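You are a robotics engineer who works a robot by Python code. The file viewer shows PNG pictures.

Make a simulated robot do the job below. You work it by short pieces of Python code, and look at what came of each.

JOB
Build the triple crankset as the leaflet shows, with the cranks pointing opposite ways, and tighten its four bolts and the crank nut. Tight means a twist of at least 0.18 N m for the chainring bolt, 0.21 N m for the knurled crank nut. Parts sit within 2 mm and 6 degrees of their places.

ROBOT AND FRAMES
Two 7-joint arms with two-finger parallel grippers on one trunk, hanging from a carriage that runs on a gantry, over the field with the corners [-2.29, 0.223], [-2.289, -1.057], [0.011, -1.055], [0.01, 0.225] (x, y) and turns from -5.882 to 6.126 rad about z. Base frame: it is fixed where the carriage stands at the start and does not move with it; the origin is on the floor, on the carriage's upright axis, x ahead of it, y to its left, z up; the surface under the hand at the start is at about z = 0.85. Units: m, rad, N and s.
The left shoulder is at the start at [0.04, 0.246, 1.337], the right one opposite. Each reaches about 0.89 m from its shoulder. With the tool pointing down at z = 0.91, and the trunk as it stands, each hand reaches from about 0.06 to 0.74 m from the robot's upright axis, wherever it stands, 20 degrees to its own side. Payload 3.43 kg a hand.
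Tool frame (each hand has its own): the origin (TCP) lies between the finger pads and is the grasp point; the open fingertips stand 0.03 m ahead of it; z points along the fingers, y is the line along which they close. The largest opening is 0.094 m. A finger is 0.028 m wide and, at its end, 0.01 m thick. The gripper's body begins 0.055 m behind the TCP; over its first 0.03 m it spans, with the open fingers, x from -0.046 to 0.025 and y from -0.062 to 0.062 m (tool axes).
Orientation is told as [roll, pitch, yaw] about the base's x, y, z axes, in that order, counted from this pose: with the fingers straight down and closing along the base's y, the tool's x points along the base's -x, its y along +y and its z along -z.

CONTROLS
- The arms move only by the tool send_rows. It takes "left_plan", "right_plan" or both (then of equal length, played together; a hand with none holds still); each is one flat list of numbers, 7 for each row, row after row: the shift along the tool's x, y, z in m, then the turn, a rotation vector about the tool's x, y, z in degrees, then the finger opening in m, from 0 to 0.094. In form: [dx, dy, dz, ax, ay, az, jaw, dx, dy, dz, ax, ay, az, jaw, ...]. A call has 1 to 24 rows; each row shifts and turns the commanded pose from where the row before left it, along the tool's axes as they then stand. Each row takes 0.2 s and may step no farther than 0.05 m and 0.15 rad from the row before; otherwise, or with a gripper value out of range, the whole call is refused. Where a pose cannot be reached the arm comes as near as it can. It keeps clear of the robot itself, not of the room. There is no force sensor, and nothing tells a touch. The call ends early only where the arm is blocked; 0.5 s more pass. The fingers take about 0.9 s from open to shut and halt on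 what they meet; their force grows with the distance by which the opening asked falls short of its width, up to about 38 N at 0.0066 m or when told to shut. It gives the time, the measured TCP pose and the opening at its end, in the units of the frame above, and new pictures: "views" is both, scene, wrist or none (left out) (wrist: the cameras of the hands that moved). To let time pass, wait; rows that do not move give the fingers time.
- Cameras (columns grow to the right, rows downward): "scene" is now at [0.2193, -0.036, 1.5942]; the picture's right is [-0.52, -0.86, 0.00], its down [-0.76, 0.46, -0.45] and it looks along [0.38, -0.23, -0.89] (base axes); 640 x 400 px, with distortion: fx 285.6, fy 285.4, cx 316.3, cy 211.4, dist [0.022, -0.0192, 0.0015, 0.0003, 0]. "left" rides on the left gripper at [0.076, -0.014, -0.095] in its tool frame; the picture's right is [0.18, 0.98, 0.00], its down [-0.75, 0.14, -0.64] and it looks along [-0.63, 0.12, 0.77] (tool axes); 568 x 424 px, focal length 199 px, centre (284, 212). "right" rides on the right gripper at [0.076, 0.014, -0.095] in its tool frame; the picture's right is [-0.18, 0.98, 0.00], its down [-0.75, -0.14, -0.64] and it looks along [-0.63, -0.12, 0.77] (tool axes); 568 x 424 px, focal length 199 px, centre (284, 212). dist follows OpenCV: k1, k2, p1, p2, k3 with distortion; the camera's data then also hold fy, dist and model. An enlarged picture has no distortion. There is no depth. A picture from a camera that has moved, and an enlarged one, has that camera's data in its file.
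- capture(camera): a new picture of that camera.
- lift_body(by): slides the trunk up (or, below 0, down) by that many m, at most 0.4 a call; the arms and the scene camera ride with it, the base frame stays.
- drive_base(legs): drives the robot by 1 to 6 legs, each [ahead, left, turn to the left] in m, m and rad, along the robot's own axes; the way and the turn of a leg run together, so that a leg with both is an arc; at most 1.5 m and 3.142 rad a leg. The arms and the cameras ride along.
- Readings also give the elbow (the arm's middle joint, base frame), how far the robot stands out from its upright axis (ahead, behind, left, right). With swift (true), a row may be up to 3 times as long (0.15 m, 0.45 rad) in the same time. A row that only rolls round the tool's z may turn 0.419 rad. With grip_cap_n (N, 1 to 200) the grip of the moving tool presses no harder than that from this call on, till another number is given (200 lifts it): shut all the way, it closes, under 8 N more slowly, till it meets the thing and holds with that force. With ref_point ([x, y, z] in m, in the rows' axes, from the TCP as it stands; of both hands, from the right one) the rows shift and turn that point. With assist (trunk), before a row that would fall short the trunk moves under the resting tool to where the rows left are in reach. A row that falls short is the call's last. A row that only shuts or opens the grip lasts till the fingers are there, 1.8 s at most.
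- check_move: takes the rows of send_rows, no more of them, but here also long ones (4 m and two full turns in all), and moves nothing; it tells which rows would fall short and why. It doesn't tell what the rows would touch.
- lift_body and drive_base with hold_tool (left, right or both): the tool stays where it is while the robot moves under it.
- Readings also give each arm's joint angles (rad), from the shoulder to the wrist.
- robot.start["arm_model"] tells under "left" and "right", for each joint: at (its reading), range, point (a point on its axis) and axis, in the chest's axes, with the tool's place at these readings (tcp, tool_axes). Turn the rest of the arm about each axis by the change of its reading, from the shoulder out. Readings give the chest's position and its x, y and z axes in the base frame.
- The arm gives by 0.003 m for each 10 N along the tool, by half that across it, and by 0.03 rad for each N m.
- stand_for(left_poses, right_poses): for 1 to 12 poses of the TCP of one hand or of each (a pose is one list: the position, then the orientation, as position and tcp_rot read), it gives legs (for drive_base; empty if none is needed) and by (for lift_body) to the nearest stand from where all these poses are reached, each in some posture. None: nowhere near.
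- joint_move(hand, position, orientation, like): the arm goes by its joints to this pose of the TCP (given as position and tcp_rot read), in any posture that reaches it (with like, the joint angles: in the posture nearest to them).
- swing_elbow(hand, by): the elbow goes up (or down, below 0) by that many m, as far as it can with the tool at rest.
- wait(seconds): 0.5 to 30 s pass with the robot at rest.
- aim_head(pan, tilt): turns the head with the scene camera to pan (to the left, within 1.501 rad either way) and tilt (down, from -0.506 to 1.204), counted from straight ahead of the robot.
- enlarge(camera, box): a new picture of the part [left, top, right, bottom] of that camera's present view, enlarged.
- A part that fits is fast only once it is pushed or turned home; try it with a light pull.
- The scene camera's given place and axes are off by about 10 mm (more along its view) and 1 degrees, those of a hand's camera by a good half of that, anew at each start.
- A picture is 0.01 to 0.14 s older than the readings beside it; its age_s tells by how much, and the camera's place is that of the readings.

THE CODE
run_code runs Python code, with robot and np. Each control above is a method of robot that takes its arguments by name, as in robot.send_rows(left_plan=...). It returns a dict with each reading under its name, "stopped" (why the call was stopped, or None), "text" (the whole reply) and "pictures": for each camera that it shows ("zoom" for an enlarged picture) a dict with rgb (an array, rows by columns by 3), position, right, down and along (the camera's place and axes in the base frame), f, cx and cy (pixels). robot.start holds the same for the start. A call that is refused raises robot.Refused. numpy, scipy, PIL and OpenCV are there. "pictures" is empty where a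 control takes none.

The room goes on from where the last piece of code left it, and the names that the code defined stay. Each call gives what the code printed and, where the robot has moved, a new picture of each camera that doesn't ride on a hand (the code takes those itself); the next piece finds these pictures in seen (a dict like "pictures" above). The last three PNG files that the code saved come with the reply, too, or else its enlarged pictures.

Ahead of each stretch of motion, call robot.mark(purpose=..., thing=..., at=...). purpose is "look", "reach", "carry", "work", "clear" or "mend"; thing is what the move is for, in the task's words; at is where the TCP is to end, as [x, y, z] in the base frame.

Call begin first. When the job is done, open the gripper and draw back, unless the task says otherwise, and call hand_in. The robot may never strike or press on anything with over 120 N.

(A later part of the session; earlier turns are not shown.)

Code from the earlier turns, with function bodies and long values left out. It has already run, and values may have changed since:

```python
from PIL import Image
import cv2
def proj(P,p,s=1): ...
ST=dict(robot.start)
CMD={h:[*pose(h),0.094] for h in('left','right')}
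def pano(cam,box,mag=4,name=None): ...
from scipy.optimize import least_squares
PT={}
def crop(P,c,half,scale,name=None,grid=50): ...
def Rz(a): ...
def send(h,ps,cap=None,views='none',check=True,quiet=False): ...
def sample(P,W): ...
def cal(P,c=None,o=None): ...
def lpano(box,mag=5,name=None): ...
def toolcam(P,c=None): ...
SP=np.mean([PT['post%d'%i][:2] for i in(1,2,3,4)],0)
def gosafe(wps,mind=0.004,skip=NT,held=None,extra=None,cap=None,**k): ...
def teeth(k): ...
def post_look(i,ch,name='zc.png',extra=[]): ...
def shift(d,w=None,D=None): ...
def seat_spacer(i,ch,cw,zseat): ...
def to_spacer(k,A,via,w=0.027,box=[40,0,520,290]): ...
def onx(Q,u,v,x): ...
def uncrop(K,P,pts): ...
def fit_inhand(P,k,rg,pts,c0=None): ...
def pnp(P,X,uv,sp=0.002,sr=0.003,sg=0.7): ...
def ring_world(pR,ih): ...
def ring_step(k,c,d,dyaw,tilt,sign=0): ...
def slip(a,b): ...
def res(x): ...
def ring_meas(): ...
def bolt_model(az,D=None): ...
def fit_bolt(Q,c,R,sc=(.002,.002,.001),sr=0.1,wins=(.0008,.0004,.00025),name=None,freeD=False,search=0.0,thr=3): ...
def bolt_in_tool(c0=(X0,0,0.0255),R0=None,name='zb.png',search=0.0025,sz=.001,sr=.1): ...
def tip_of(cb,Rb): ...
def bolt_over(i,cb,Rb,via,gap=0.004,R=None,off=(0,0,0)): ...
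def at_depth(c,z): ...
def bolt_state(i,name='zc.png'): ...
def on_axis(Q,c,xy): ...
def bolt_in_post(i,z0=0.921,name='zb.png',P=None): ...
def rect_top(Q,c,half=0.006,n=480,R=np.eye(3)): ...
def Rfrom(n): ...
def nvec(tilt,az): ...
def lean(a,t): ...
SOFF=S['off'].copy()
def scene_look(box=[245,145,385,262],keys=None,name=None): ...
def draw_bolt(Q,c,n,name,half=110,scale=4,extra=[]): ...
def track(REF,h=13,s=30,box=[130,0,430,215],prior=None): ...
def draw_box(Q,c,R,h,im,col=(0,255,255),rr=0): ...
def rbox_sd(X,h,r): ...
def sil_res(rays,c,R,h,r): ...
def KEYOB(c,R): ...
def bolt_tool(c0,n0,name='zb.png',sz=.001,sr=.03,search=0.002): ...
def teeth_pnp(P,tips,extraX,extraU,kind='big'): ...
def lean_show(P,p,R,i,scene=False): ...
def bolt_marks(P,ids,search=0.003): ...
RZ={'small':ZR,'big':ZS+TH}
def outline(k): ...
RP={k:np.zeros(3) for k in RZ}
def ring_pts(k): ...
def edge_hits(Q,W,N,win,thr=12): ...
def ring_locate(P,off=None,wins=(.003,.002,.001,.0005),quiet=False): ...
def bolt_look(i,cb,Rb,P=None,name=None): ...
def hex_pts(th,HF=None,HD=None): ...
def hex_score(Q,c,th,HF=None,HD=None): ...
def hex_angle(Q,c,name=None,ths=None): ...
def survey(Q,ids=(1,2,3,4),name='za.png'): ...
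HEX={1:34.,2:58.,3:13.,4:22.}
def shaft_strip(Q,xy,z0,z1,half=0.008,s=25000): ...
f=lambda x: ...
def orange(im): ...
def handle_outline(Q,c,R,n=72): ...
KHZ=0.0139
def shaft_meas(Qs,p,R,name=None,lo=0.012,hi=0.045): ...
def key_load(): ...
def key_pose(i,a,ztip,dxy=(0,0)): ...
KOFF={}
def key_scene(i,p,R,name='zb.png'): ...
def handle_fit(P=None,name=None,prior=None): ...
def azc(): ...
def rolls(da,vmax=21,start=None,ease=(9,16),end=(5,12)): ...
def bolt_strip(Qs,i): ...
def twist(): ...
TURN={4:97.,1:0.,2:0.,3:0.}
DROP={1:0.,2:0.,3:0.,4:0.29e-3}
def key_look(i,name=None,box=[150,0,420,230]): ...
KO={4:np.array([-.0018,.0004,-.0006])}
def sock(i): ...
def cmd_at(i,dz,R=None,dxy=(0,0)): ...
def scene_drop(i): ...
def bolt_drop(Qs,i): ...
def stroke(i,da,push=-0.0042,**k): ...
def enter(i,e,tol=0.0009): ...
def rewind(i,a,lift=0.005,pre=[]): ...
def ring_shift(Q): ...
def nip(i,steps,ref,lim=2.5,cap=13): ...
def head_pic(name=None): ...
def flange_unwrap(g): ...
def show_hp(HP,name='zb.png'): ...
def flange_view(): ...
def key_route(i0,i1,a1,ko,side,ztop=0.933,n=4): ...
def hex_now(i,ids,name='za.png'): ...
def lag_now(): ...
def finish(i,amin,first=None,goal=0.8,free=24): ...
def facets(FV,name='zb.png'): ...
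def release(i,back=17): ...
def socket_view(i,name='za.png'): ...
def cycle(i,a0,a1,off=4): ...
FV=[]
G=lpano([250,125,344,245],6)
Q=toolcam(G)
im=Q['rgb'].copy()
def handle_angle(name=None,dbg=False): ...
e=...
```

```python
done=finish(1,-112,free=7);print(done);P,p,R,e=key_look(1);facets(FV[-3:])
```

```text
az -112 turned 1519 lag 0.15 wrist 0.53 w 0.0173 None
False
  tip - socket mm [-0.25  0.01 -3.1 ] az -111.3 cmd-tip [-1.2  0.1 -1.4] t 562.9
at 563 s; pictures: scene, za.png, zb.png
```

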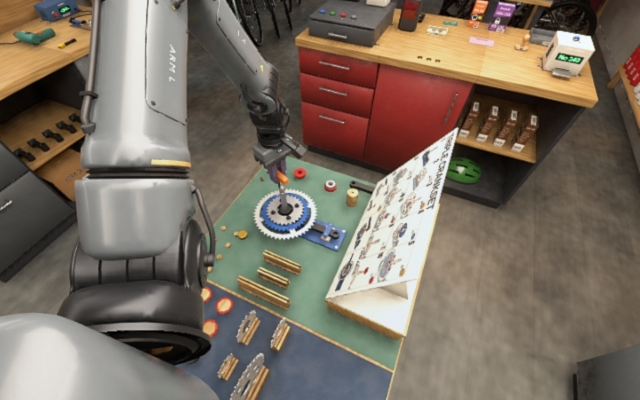

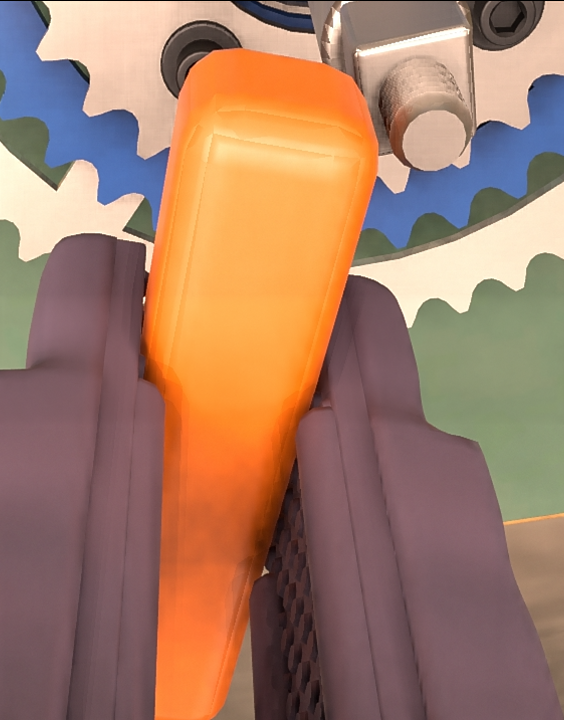

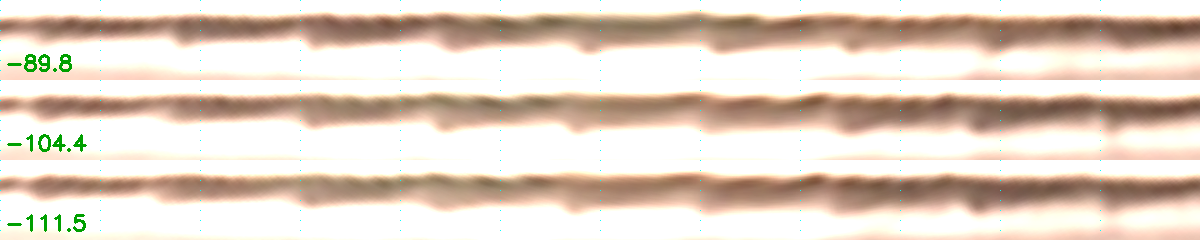

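```python
FV=[];DROP[1]=.0039
b=tuple(CMD['left']);pre=[(b[0],Rz(4)@b[1],0),(b[0],Rz(7)@b[1],0)]
P,p,R,e=rewind(1,-42,lift=.0058,pre=pre);P,p,R,e=enter(1,e);TURN[1]-=10
done=finish(1,-112,first=20,free=13);print(done);P,p,R,e=key_look(1);facets(FV)
```

```text
tip - socket mm [-0.69  0.32  1.86] az -42.1 cmd-tip [-0.8 -0.2 -0.6] t 565.2
  tip - socket mm [-0.17 -0.38 -3.19] az -42.0 cmd-tip [-1.1  0.4 -1.4] t 566.1
   az -62 turned 1529 lag 0.22 wrist 0.43 w 0.0173 None
   az -73 turned 1540 lag 0.31 wrist 0.37 w 0.0173 None
   az -84 turned 1551 lag 0.35 wrist 0.60 w 0.0173 None
   az -95 turned 1562 lag 0.39 wrist 0.66 w 0.0173 None
   az -106 turned 1573 lag 0.45 wrist 0.77 w 0.0173 None
   az -112 turned 1579 lag 0.50 wrist 0.81 w 0.0173 None
False
  tip - socket mm [-0.02  0.04 -3.19] az -111.3 cmd-tip [-1.2 -0.  -1.4] t 570.9
at 571 s; pictures: scene, za.png, zb.png
```

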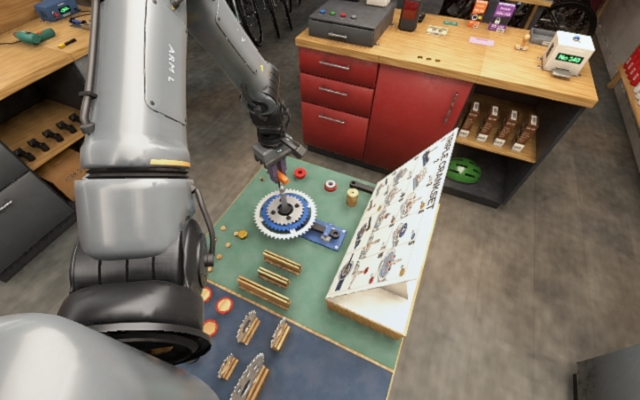

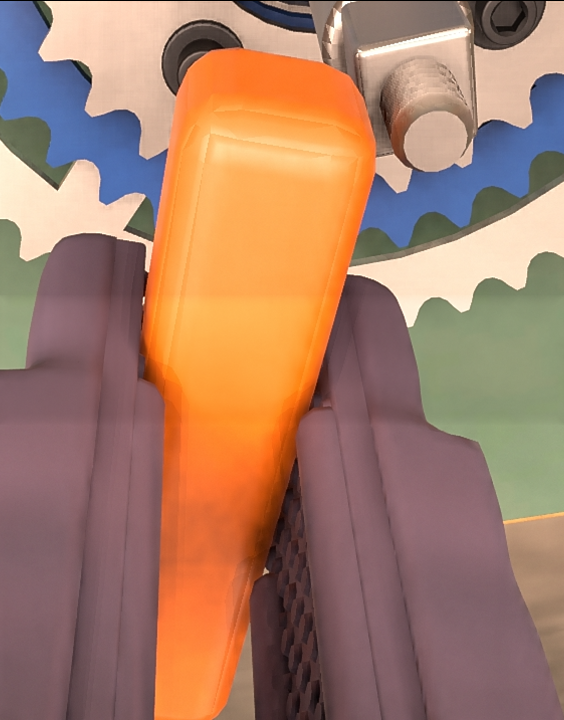

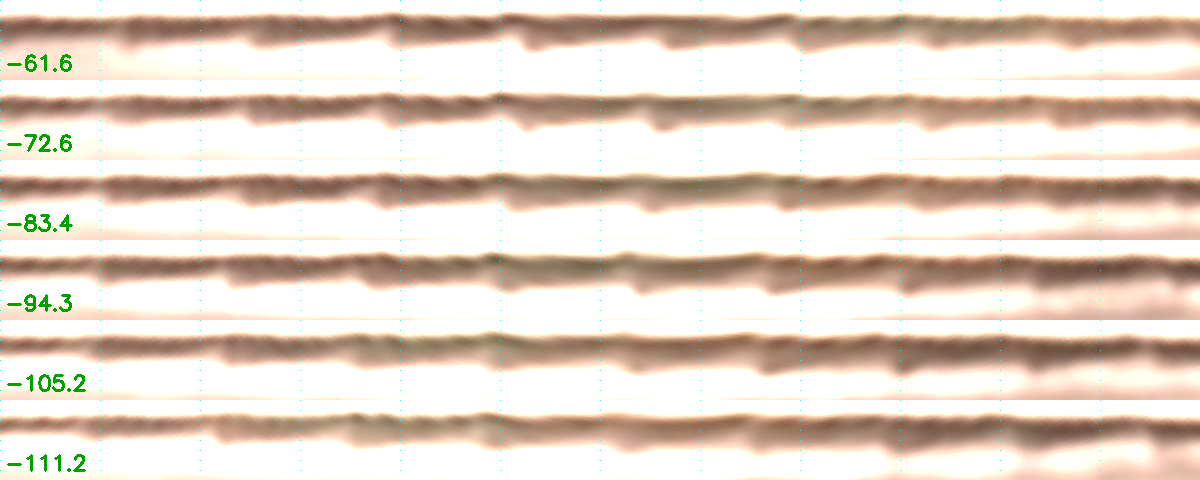

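```python
FV=[]
send('left',rolls(14,vmax=7,ease=(3,5),end=(3,)),cap=3,quiet=True,check=False);print(lag_now());FV.append((azc()+twist(),flange_view()))
P,p,R,e=rewind(1,21.5,lift=.0062);P,p,R,e=enter(1,e);TURN[1]-=13.5
done=finish(1,-112,first=24,free=13,goal=.62);print(done);P,p,R,e=key_look(1);facets(FV)
```

```text
-0.06943627594245305
  tip - socket mm [ 0.18 -0.5   2.78] az 21.3 cmd-tip [-1.4  0.5 -1.2] t 574.6
  tip - socket mm [-0.97 -1.01 -3.17] az 21.3 cmd-tip [-0.3  1.2 -1.4] t 575.6
   edges [ 8.3839 -8.4242]
   az -2 turned 1590 lag -0.63 wrist 0.92 w 0.0170 None
   edges [ 8.3658 -8.4569]
   az -15 turned 1602 lag -0.58 wrist 0.51 w 0.0170 None
   edges [ 8.3199 -8.55  ]
   az -28 turned 1616 lag -0.43 wrist 0.56 w 0.0171 None
   az -41 turned 1628 lag 0.76 wrist 0.73 w 0.0171 None
True
  tip - socket mm [-0.57  0.11 -3.2 ] az -40.5 cmd-tip [-0.7  0.1 -1.4] t 578.8
at 579 s; pictures: scene, za.png, zb.png
```

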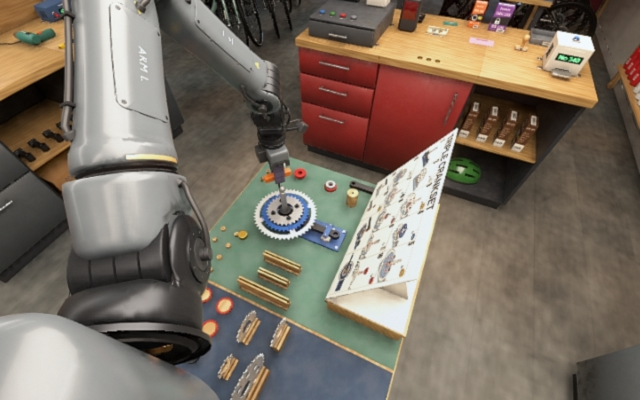

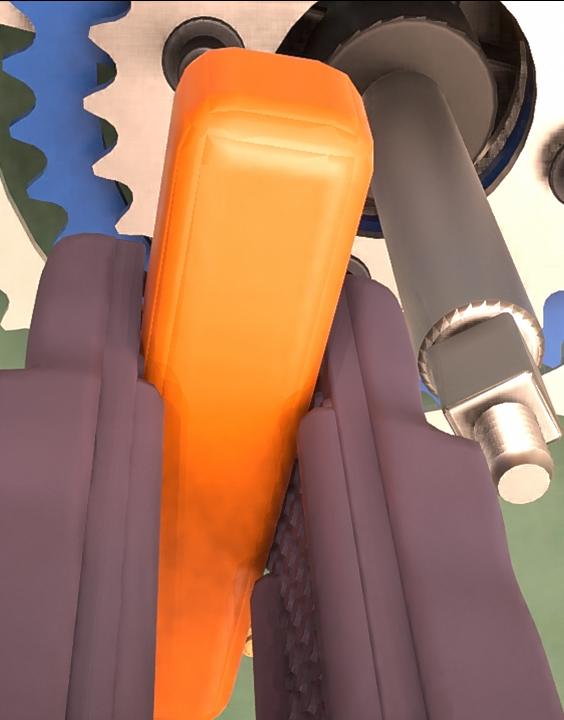

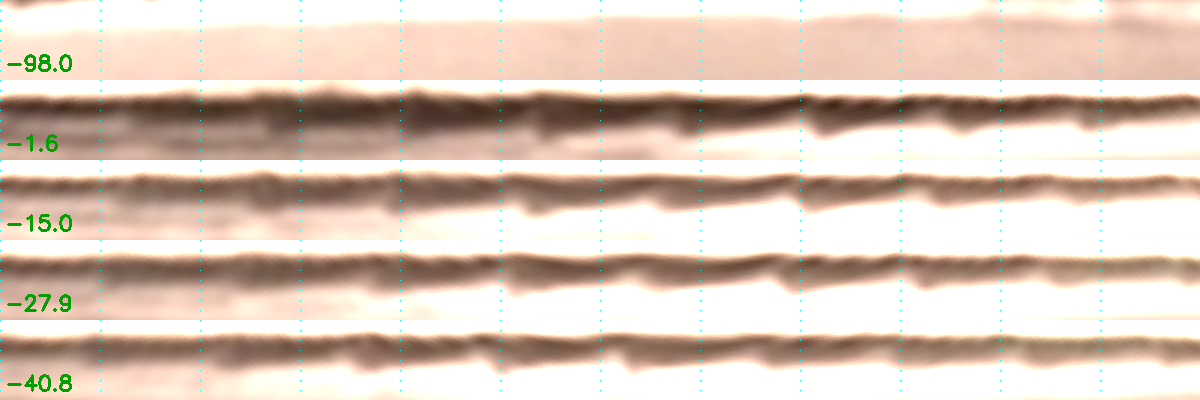

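```python
def handle_angle(name=None,dbg=False):
    G=lpano([250,125,344,245],6);Q=toolcam(G);im=Q['rgb'].astype(np.float32);m=cv2.GaussianBlur(im[...,0]-im[...,2],(0,0),.8);ys=[]
    for x_ in np.arange(.022,.034,.0005):
        y=np.linspace(.003,.015,241);uv=proj(Q,np.stack([x_+0*y,y,KHZ-.0055+0*y],1)).astype(np.float32);v=cv2.remap(m,uv[None,:,0],uv[None,:,1],cv2.INTER_LINEAR)[0]
        g=v[:-6]-v[6:];k0=np.argmax(v[10:]<max(75,.45*v[:50].max()))+10;a_=max(k0-13,0);k=a_+g[a_:k0+8].argmax();lo,hi=max(k-4,0),min(k+5,len(g));ww=np.clip(g[lo:hi]-.6*g[k],1e-6,None);ys.append(np.interp((ww@np.arange(lo,hi))/ww.sum()+3,np.arange(241),y))
    if name: Image.fromarray(Q['rgb']).save(name)
    if dbg or np.ptp(np.sort(ys)[4:-4])>.0003: print('   edge',(np.array(ys)[::3]*1000).round(2))
    return np.degrees((np.mean(np.sort(ys)[6:-6])-.00862)/.028)
HA0=0;print(lag_now());FV=FV[-2:]
for k in range(2):
    send('left',rolls(-6,ease=(3.5,),end=(2.6,)),cap=30,quiet=True,check=False);TURN[1]+=6;L=lag_now();FV.append((azc()+twist(),flange_view()));print(azc(),L,twist(),ST['left_width'])
    if L>1.05: break
facets(FV)
```

```text
0.8101236925069007
-47.5 0.7477010469329425 0.5410283111598009 0.0172
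-53.5 0.6674078715993507 0.8115065965013128 0.0172
at 581 s; pictures: scene, za.png, zb.png
```

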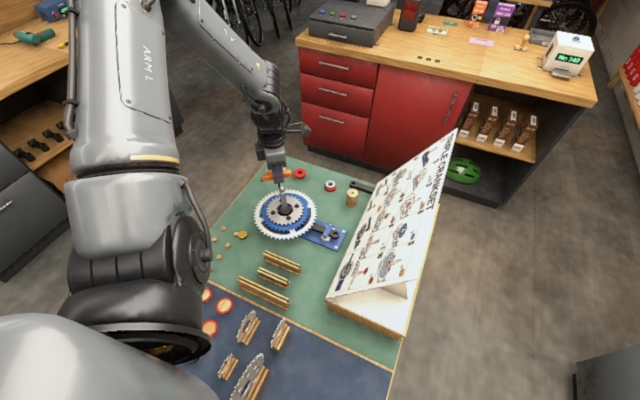

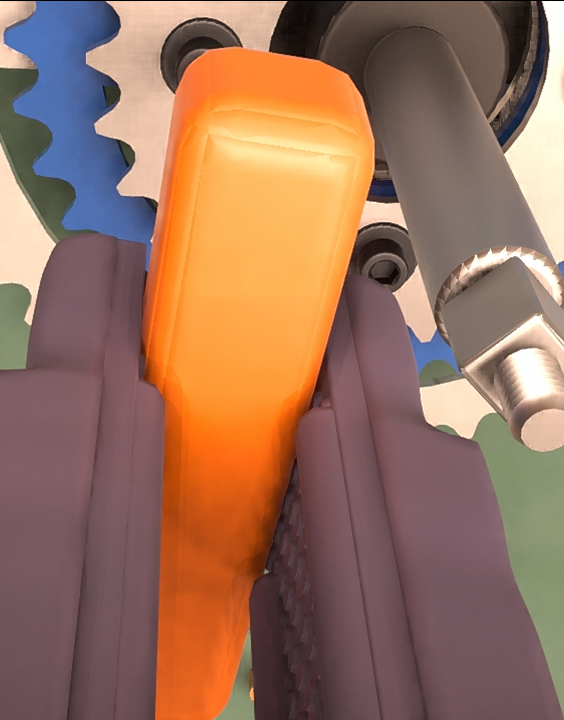

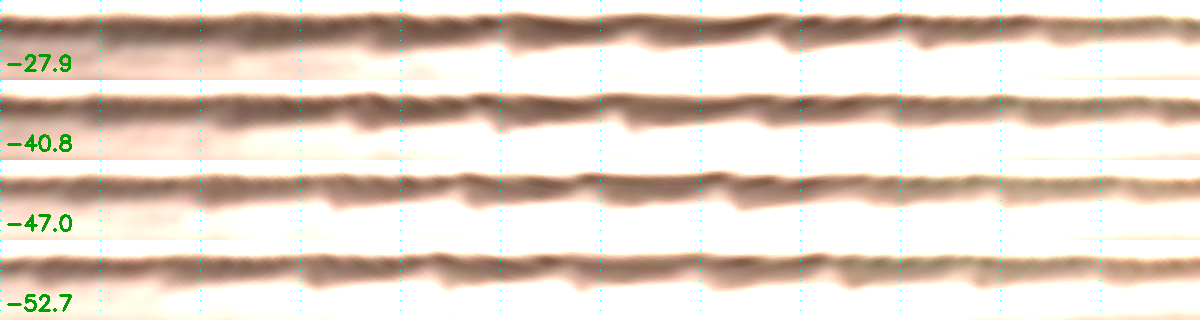

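```python
send('left',rolls(10,vmax=4,ease=(2,3),end=(2,)),cap=6,quiet=True,check=False);L=lag_now();FV.append((azc()+twist(),flange_view()));print(azc(),L,twist(),ST['left_width'])
if abs(L)<1.0:
    send('left',rolls(12,vmax=7,ease=(4,),end=(3,)),quiet=True,check=False);L=lag_now();FV.append((azc()+twist(),flange_view()));print(azc(),L,twist(),ST['left_width'])
facets(FV[-4:])
```

```text
-43.5 -1.393231397096296 -0.5372290460992448 0.0183
at 582 s; pictures: scene, za.png, zb.png
```

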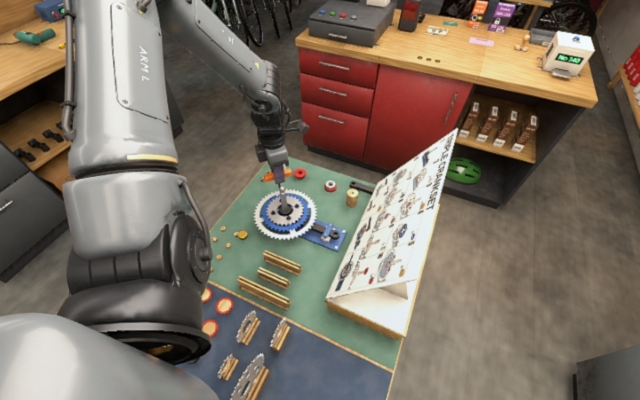

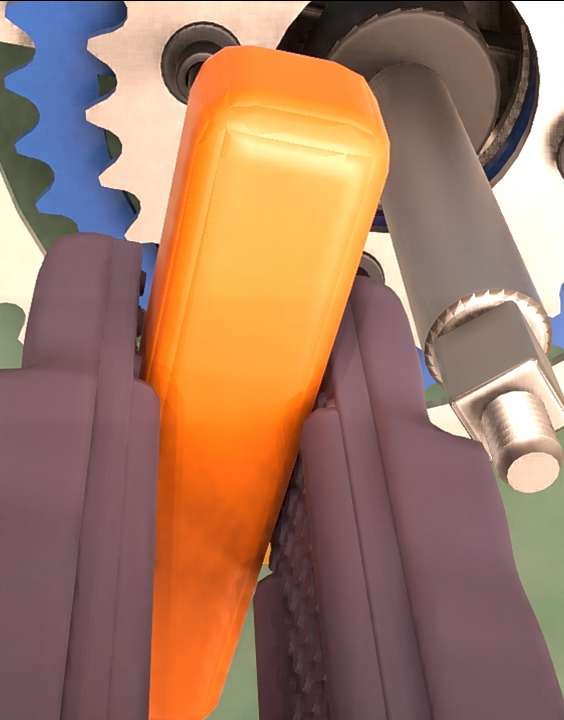

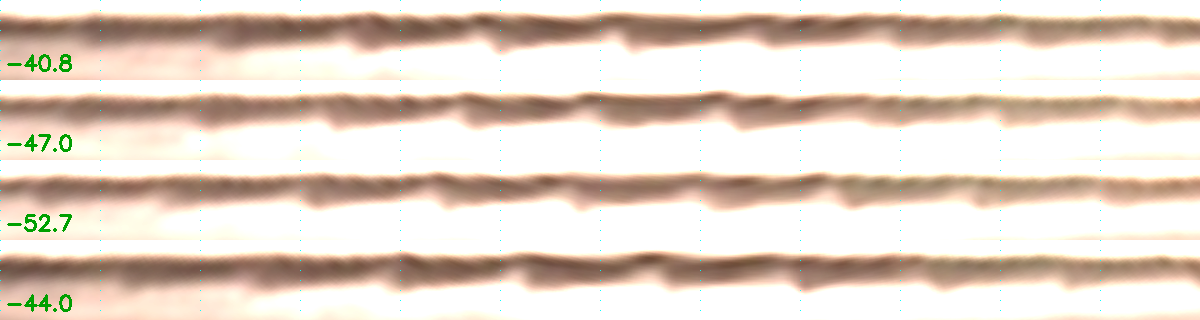

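```python
send('left',rolls(12,vmax=5,ease=(3,4),end=(3,)),quiet=True,check=False);L=lag_now();FV.append((azc()+twist(),flange_view()));print(azc(),L,twist(),ST['left_width'])
P,p,R,e=key_look(1);facets(FV[-3:])
```

```text
-31.499999999999993 -0.19468430748454943 0.010316687697318002 0.018
  tip - socket mm [-0.32 -0.14 -3.36] az -31.6 cmd-tip [-1.   0.3 -1.2] t 582.8
at 583 s; pictures: scene, za.png, zb.png
```

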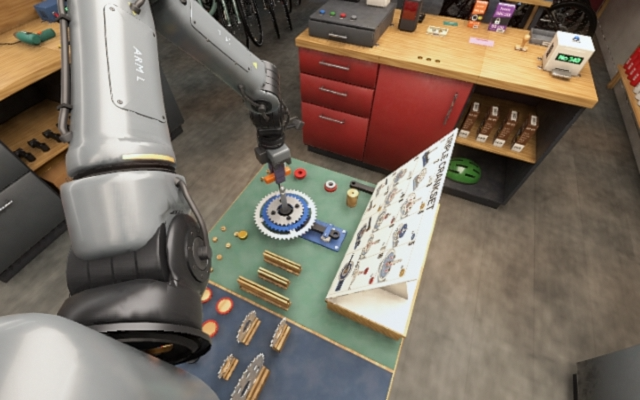

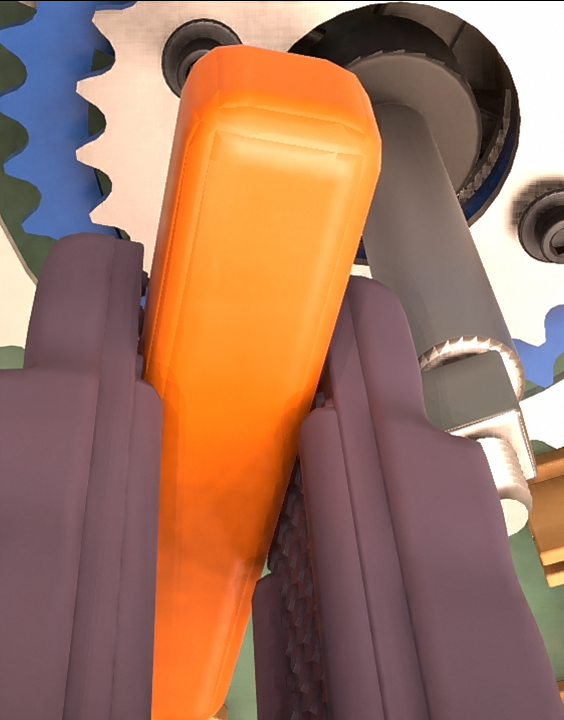

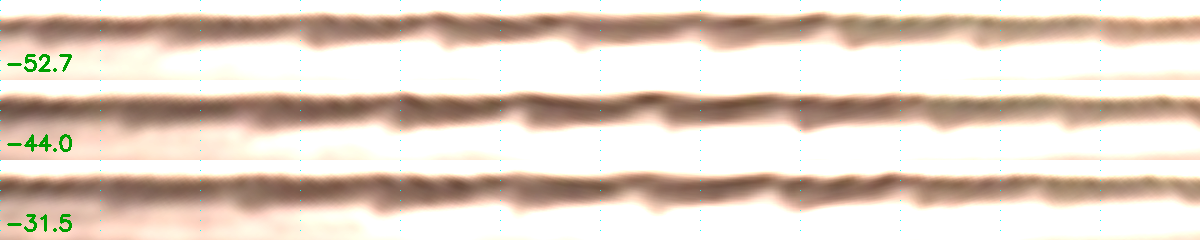

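```python
def ring6(Q,k):
    W0,N0=ring_pts(k);c0=np.r_[SP+RP[k][:2],RZ[k]];x=np.zeros(7)
    def mv(y,W,N): return c0+y[:3]+(W+y[6]*N-c0)@cv2.Rodrigues(y[3:6])[0].T
    for win in(.001,.0006,.0005):
        W1=mv(x,W0,N0);Rr=cv2.Rodrigues(x[3:6])[0];W,uv,nn=edge_hits(Q,W1,N0@Rr.T,win);idx=np.array([np.linalg.norm(W1-w_,axis=1).argmin() for w_ in W])
        s=least_squares(lambda y:((proj(Q,mv(y,W0[idx],N0[idx]))-uv)*nn).sum(1),x,loss='cauchy',f_scale=.4,x_scale=.001);x=s.x
    hs=[(cv2.Rodrigues(x[3:6])[0]@np.r_[PT['post%d'%i][:2]-c0[:2],0])[2]*1000 for i in(1,2,3,4)]
    print('  ',k,'shift',(x[:3]*1000).round(2),'deg',np.degrees(x[3:6]).round(2),'edge %.2f'%(x[6]*1000),'post heights',np.round(hs,2),'n',len(W),'in',(np.abs(s.fun)<.6).sum());return x
S=pano('scene',[245,160,352,262],6);Qs=ring_locate(S,off=SOFF,wins=(.002,.001,.0007))
for k in RZ: ring6(Qs,k)
P=lpano([150,0,440,230],6,'za.png');ring_locate(P,off=KOFF[1]);Q=cal(P)
for k in RZ: ring6(Q,k)
Image.fromarray(crop(Qs,proj(Qs,np.r_[SP,.905]),200,4)['rgb']).save('zb.png')
```

```text
scene off [ 1.4  1.1 -1.7  0.9 -0.4  0.7] edges 507
   small shift [ 1.34  1.11 -1.89] deg [-0.04  0.05  0.03] edge 0.10 post heights [-0.04  0.    0.04 -0.  ] n 185 in 185
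   big shift [-0.13 -0.12  0.13] deg [ 0.03 -0.01  0.  ] edge -0.02 post heights [ 0.02  0.01 -0.02 -0.01] n 326 in 325
  true tcp [ 0.6497 -0.1328  1.0379] - cmd mm [0.52 0.19 1.17] deg [-0.24 -0.22 -0.1 ] edges 335/393
   small shift [-0.55  0.25 -1.34] deg [-0.05  0.11  0.03] edge 0.00 post heights [-0.07  0.03  0.07 -0.03] n 142 in 140
   big shift [-0.12 -0.02 -0.3 ] deg [ 0.05  0.05 -0.01] edge -0.10 post heights [-0.    0.04  0.   -0.05] n 261 in 257
at 583 s; pictures: za.png, zb.png
```

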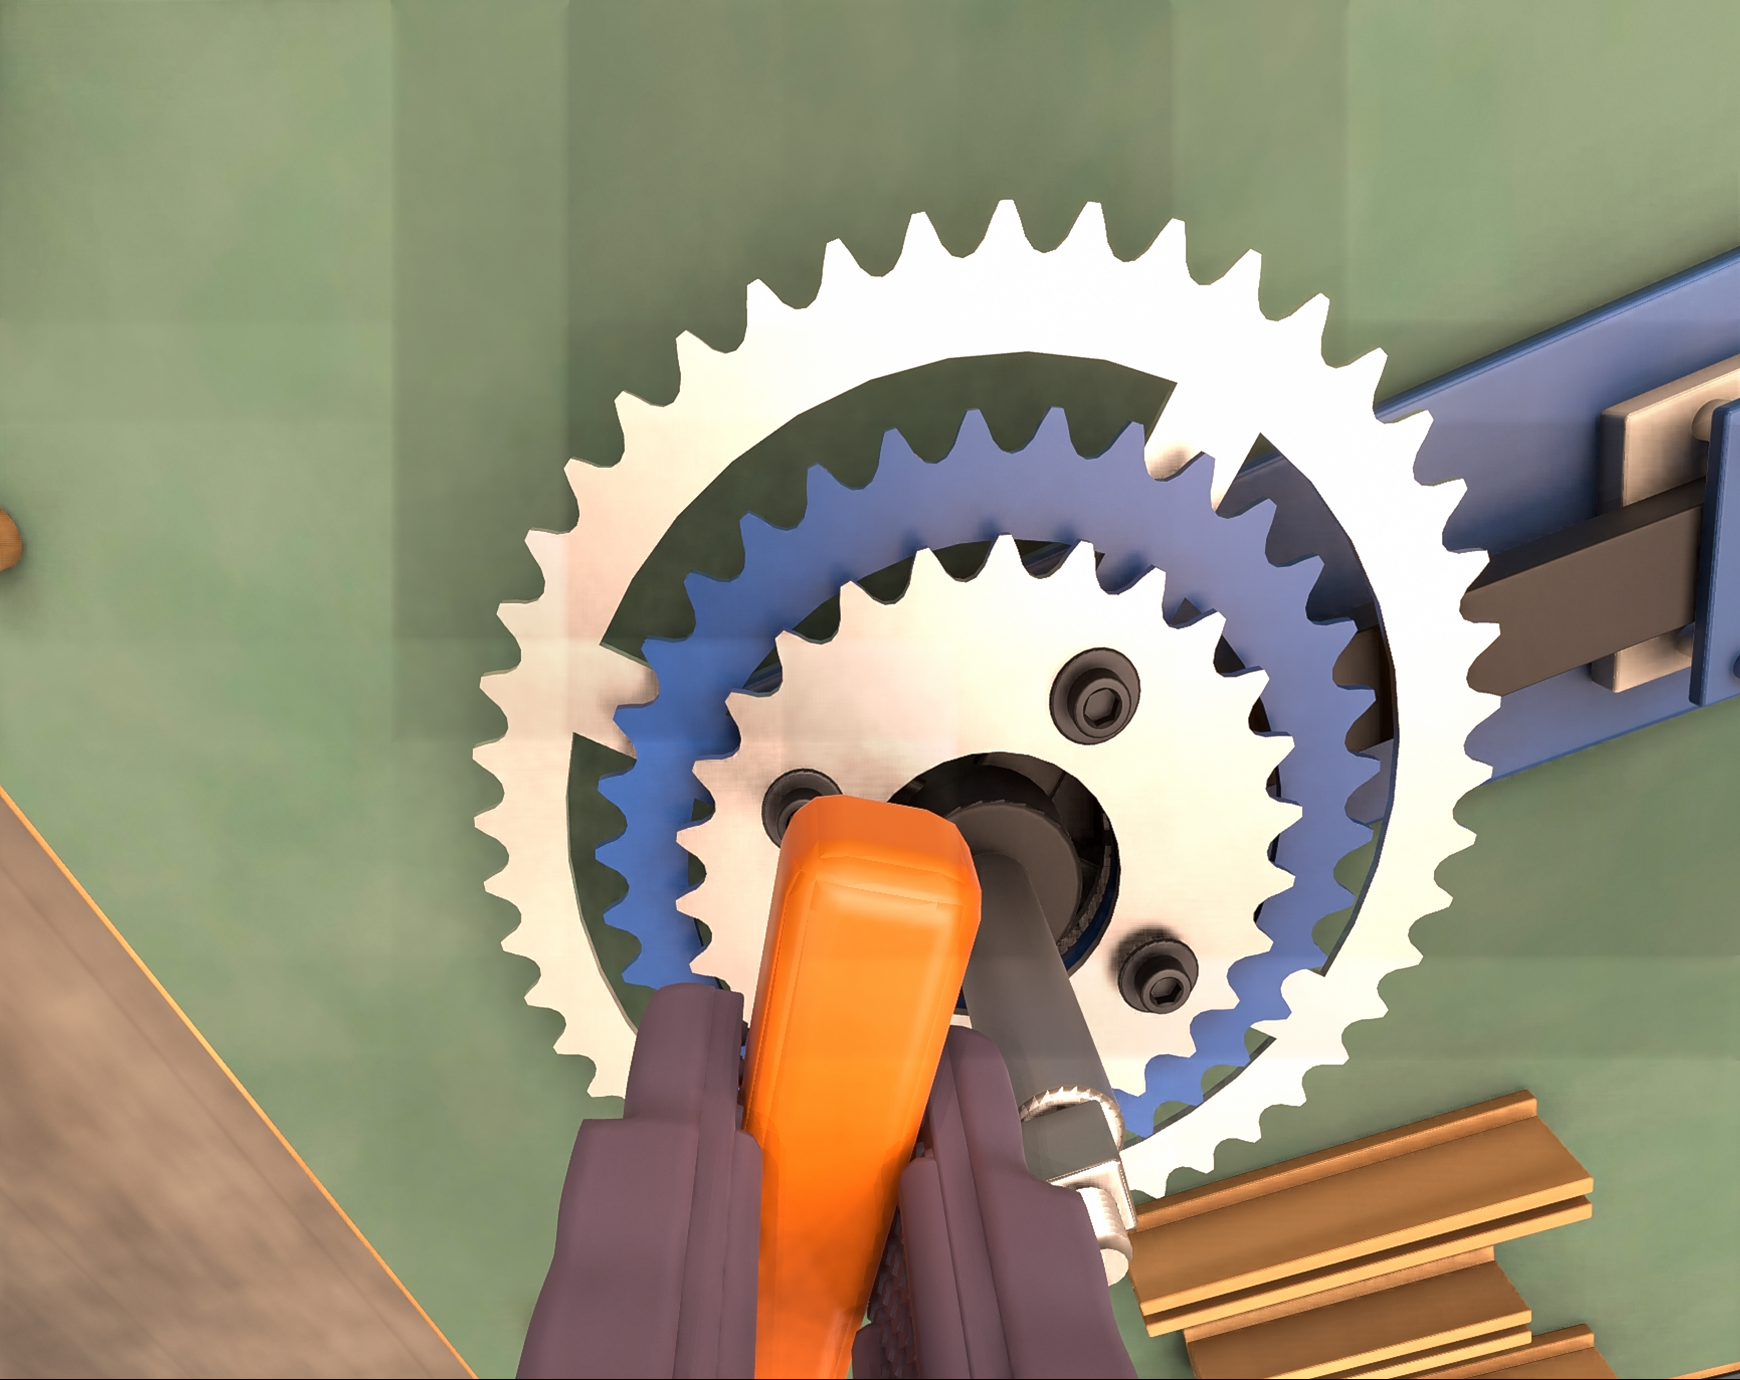

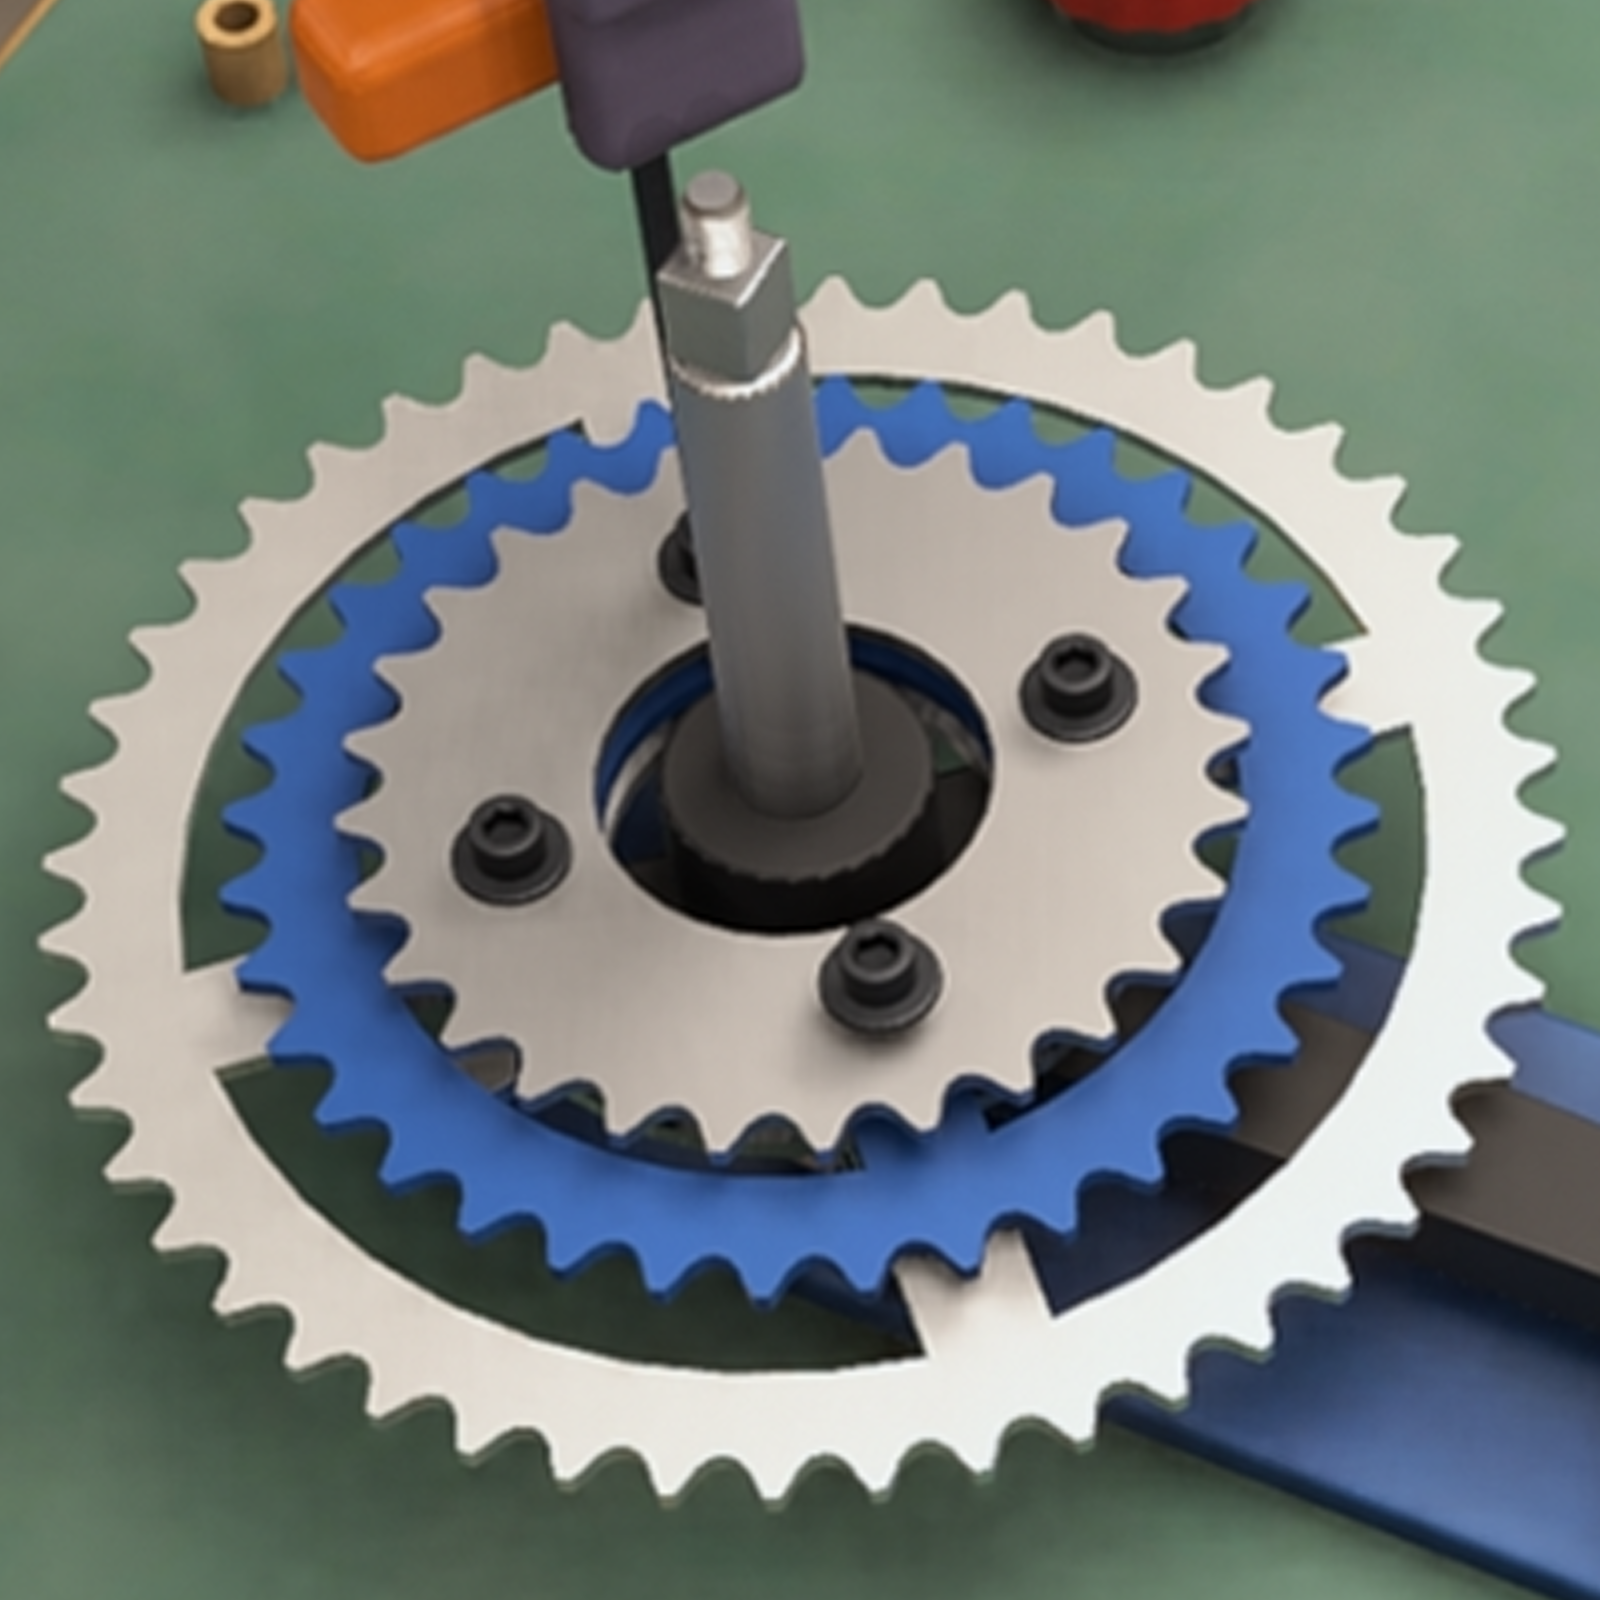

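```python
FV=FV[-1:]
b=tuple(CMD['left']);send('left',[(b[0],Rz(-t)@b[1],0) for t in(2,16,31)],cap=30,quiet=True,check=False);L=lag_now();FV.append((azc()+twist(),flange_view()));print(azc(),L,twist(),ST['left_width'])
P,p,R,e=key_look(1);facets(FV)
```

```text
edge [8.04 8.   7.89 7.86 7.79 7.76 7.71 7.68 7.63]
-62.49999999999999 1.6743194031385737 1.2169400807147506 0.0175
  tip - socket mm [-0.35  0.18 -3.36] az -61.2 cmd-tip [-1.   0.  -1.2] t 583.7
at 584 s; pictures: scene, za.png, zb.png
```

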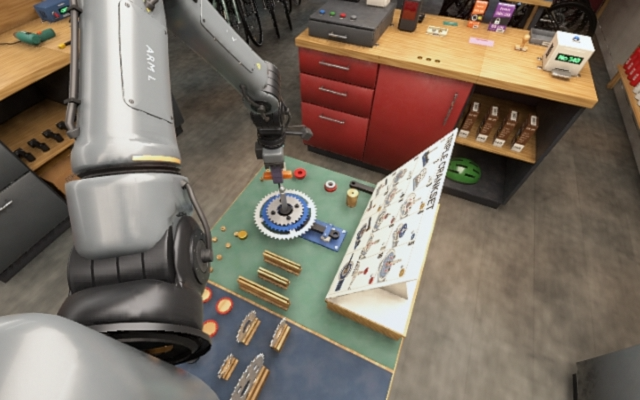

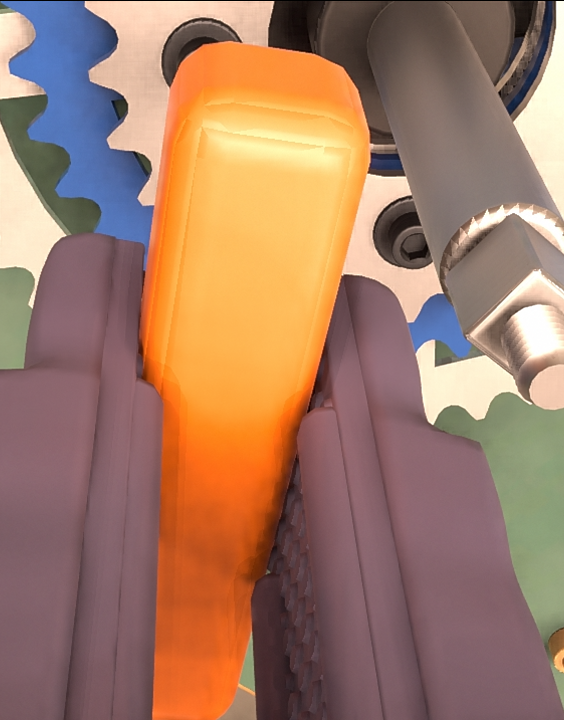

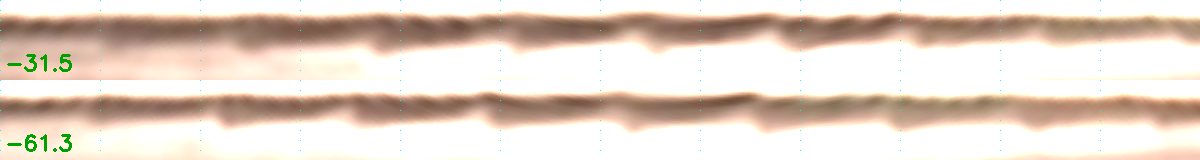

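```python
robot.mark(purpose='clear',thing='chainring bolt',at=[float(v) for v in CMD['left'][0]+[0,0,.009]])
send('left',rolls(11,vmax=4,ease=(2,3),end=(2,)),cap=5,quiet=True,check=False);L=lag_now();FV.append((azc()+twist(),flange_view()));print(azc(),L,twist(),ST['left_width'])
if abs(L)<1.6:
    send('left',rolls(10,vmax=5,ease=(3,4),end=(3,)),quiet=True,check=False);L=lag_now();FV.append((azc()+twist(),flange_view()));print(azc(),L,twist(),ST['left_width'])
facets(FV[-4:])
```

```text
-51.49999999999999 -0.28079895208804845 -0.15753970315328183 0.0178
-41.49999999999999 -0.16696749618162532 -0.07325329791813999 0.0178
at 586 s; pictures: scene, za.png, zb.png
```

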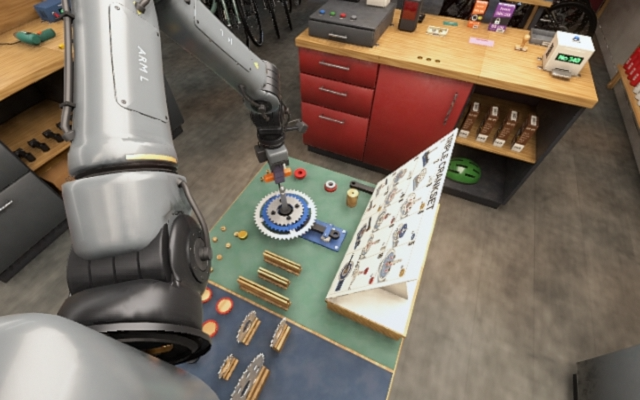

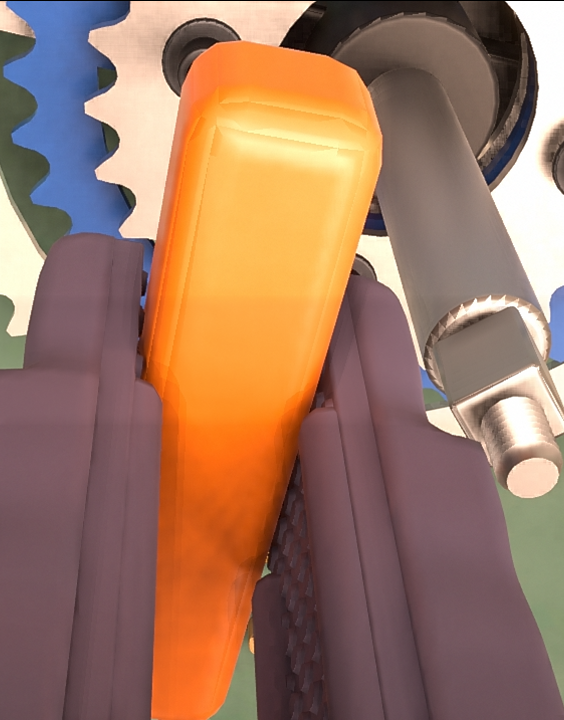

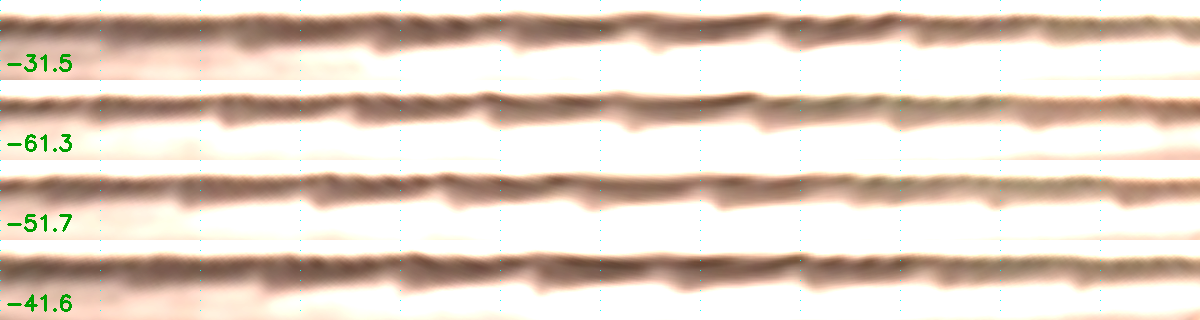

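```python
b=tuple(CMD['left']);send('left',[(b[0]+[0,0,z],b[1],0) for z in(.001,.003,.006,.009)],cap=200,quiet=True)
P,p,R,e=key_look(1,'zc.png');assert e[2]>.003;x=handle_fit();print(handle_angle())
KO[3]=np.array([-.002,0.0,-.0006]);KOFF[3]=KOFF[1].copy();HEX[3]=19
w=key_route(1,3,19,KO[3],-1)
robot.mark(purpose='reach',thing='chainring bolt',at=[float(v) for v in w[-1][0]])
gosafe(w,held=.018,extra=key_load(),mind=0.0012,v=.025,blend=.008,vend=.003)
P,p,R,e=key_look(3,'zc.png');Qs=key_scene(3,p,R,'zb.png');print(hex_now(3,(1,2,4)))
```

```text
tip - socket mm [-0.51 -0.4   5.91] az -41.5 cmd-tip [-0.8  0.6 -1.5] t 586.7
  handle in hand mm [ 0.69 -0.38 -0.4 ] deg [0.09 0.24 0.39] n 33
0.14240339153318637
  clearance mm: load/b3 2.1@23, load/thread 3.5@23, load/b1 3.9@0, finger/thread 5.6@4
left t 589.4 pos [ 0.5976 -0.1864  1.0476] rpy deg [   0.2   -0.3 -161.1] w 0.0173 | err mm [2.7 0.5 0.2] deg [-0.31  0.2  -0.12] q [0.283, 2.248, -1.079, 2.129, -0.66, 0.239, -0.077] stop None
  tip - socket mm [-1.12 -0.93  3.3 ] az 18.8 cmd-tip [-0.9  0.9 -1.1] t 589.4
  scene off [ 1.2  0.9 -1.9  1.4 -0.5  0.6] edges 449
  shaft lateral nan mm (n 0) along [ 0.57 -0.82] end -5.80 mm edge 8 el 53
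{1: np.float64(23.0), 2: np.float64(50.0), 4: np.float64(30.0)}
at 589 s; pictures: scene, zc.png, zb.png, za.png
```

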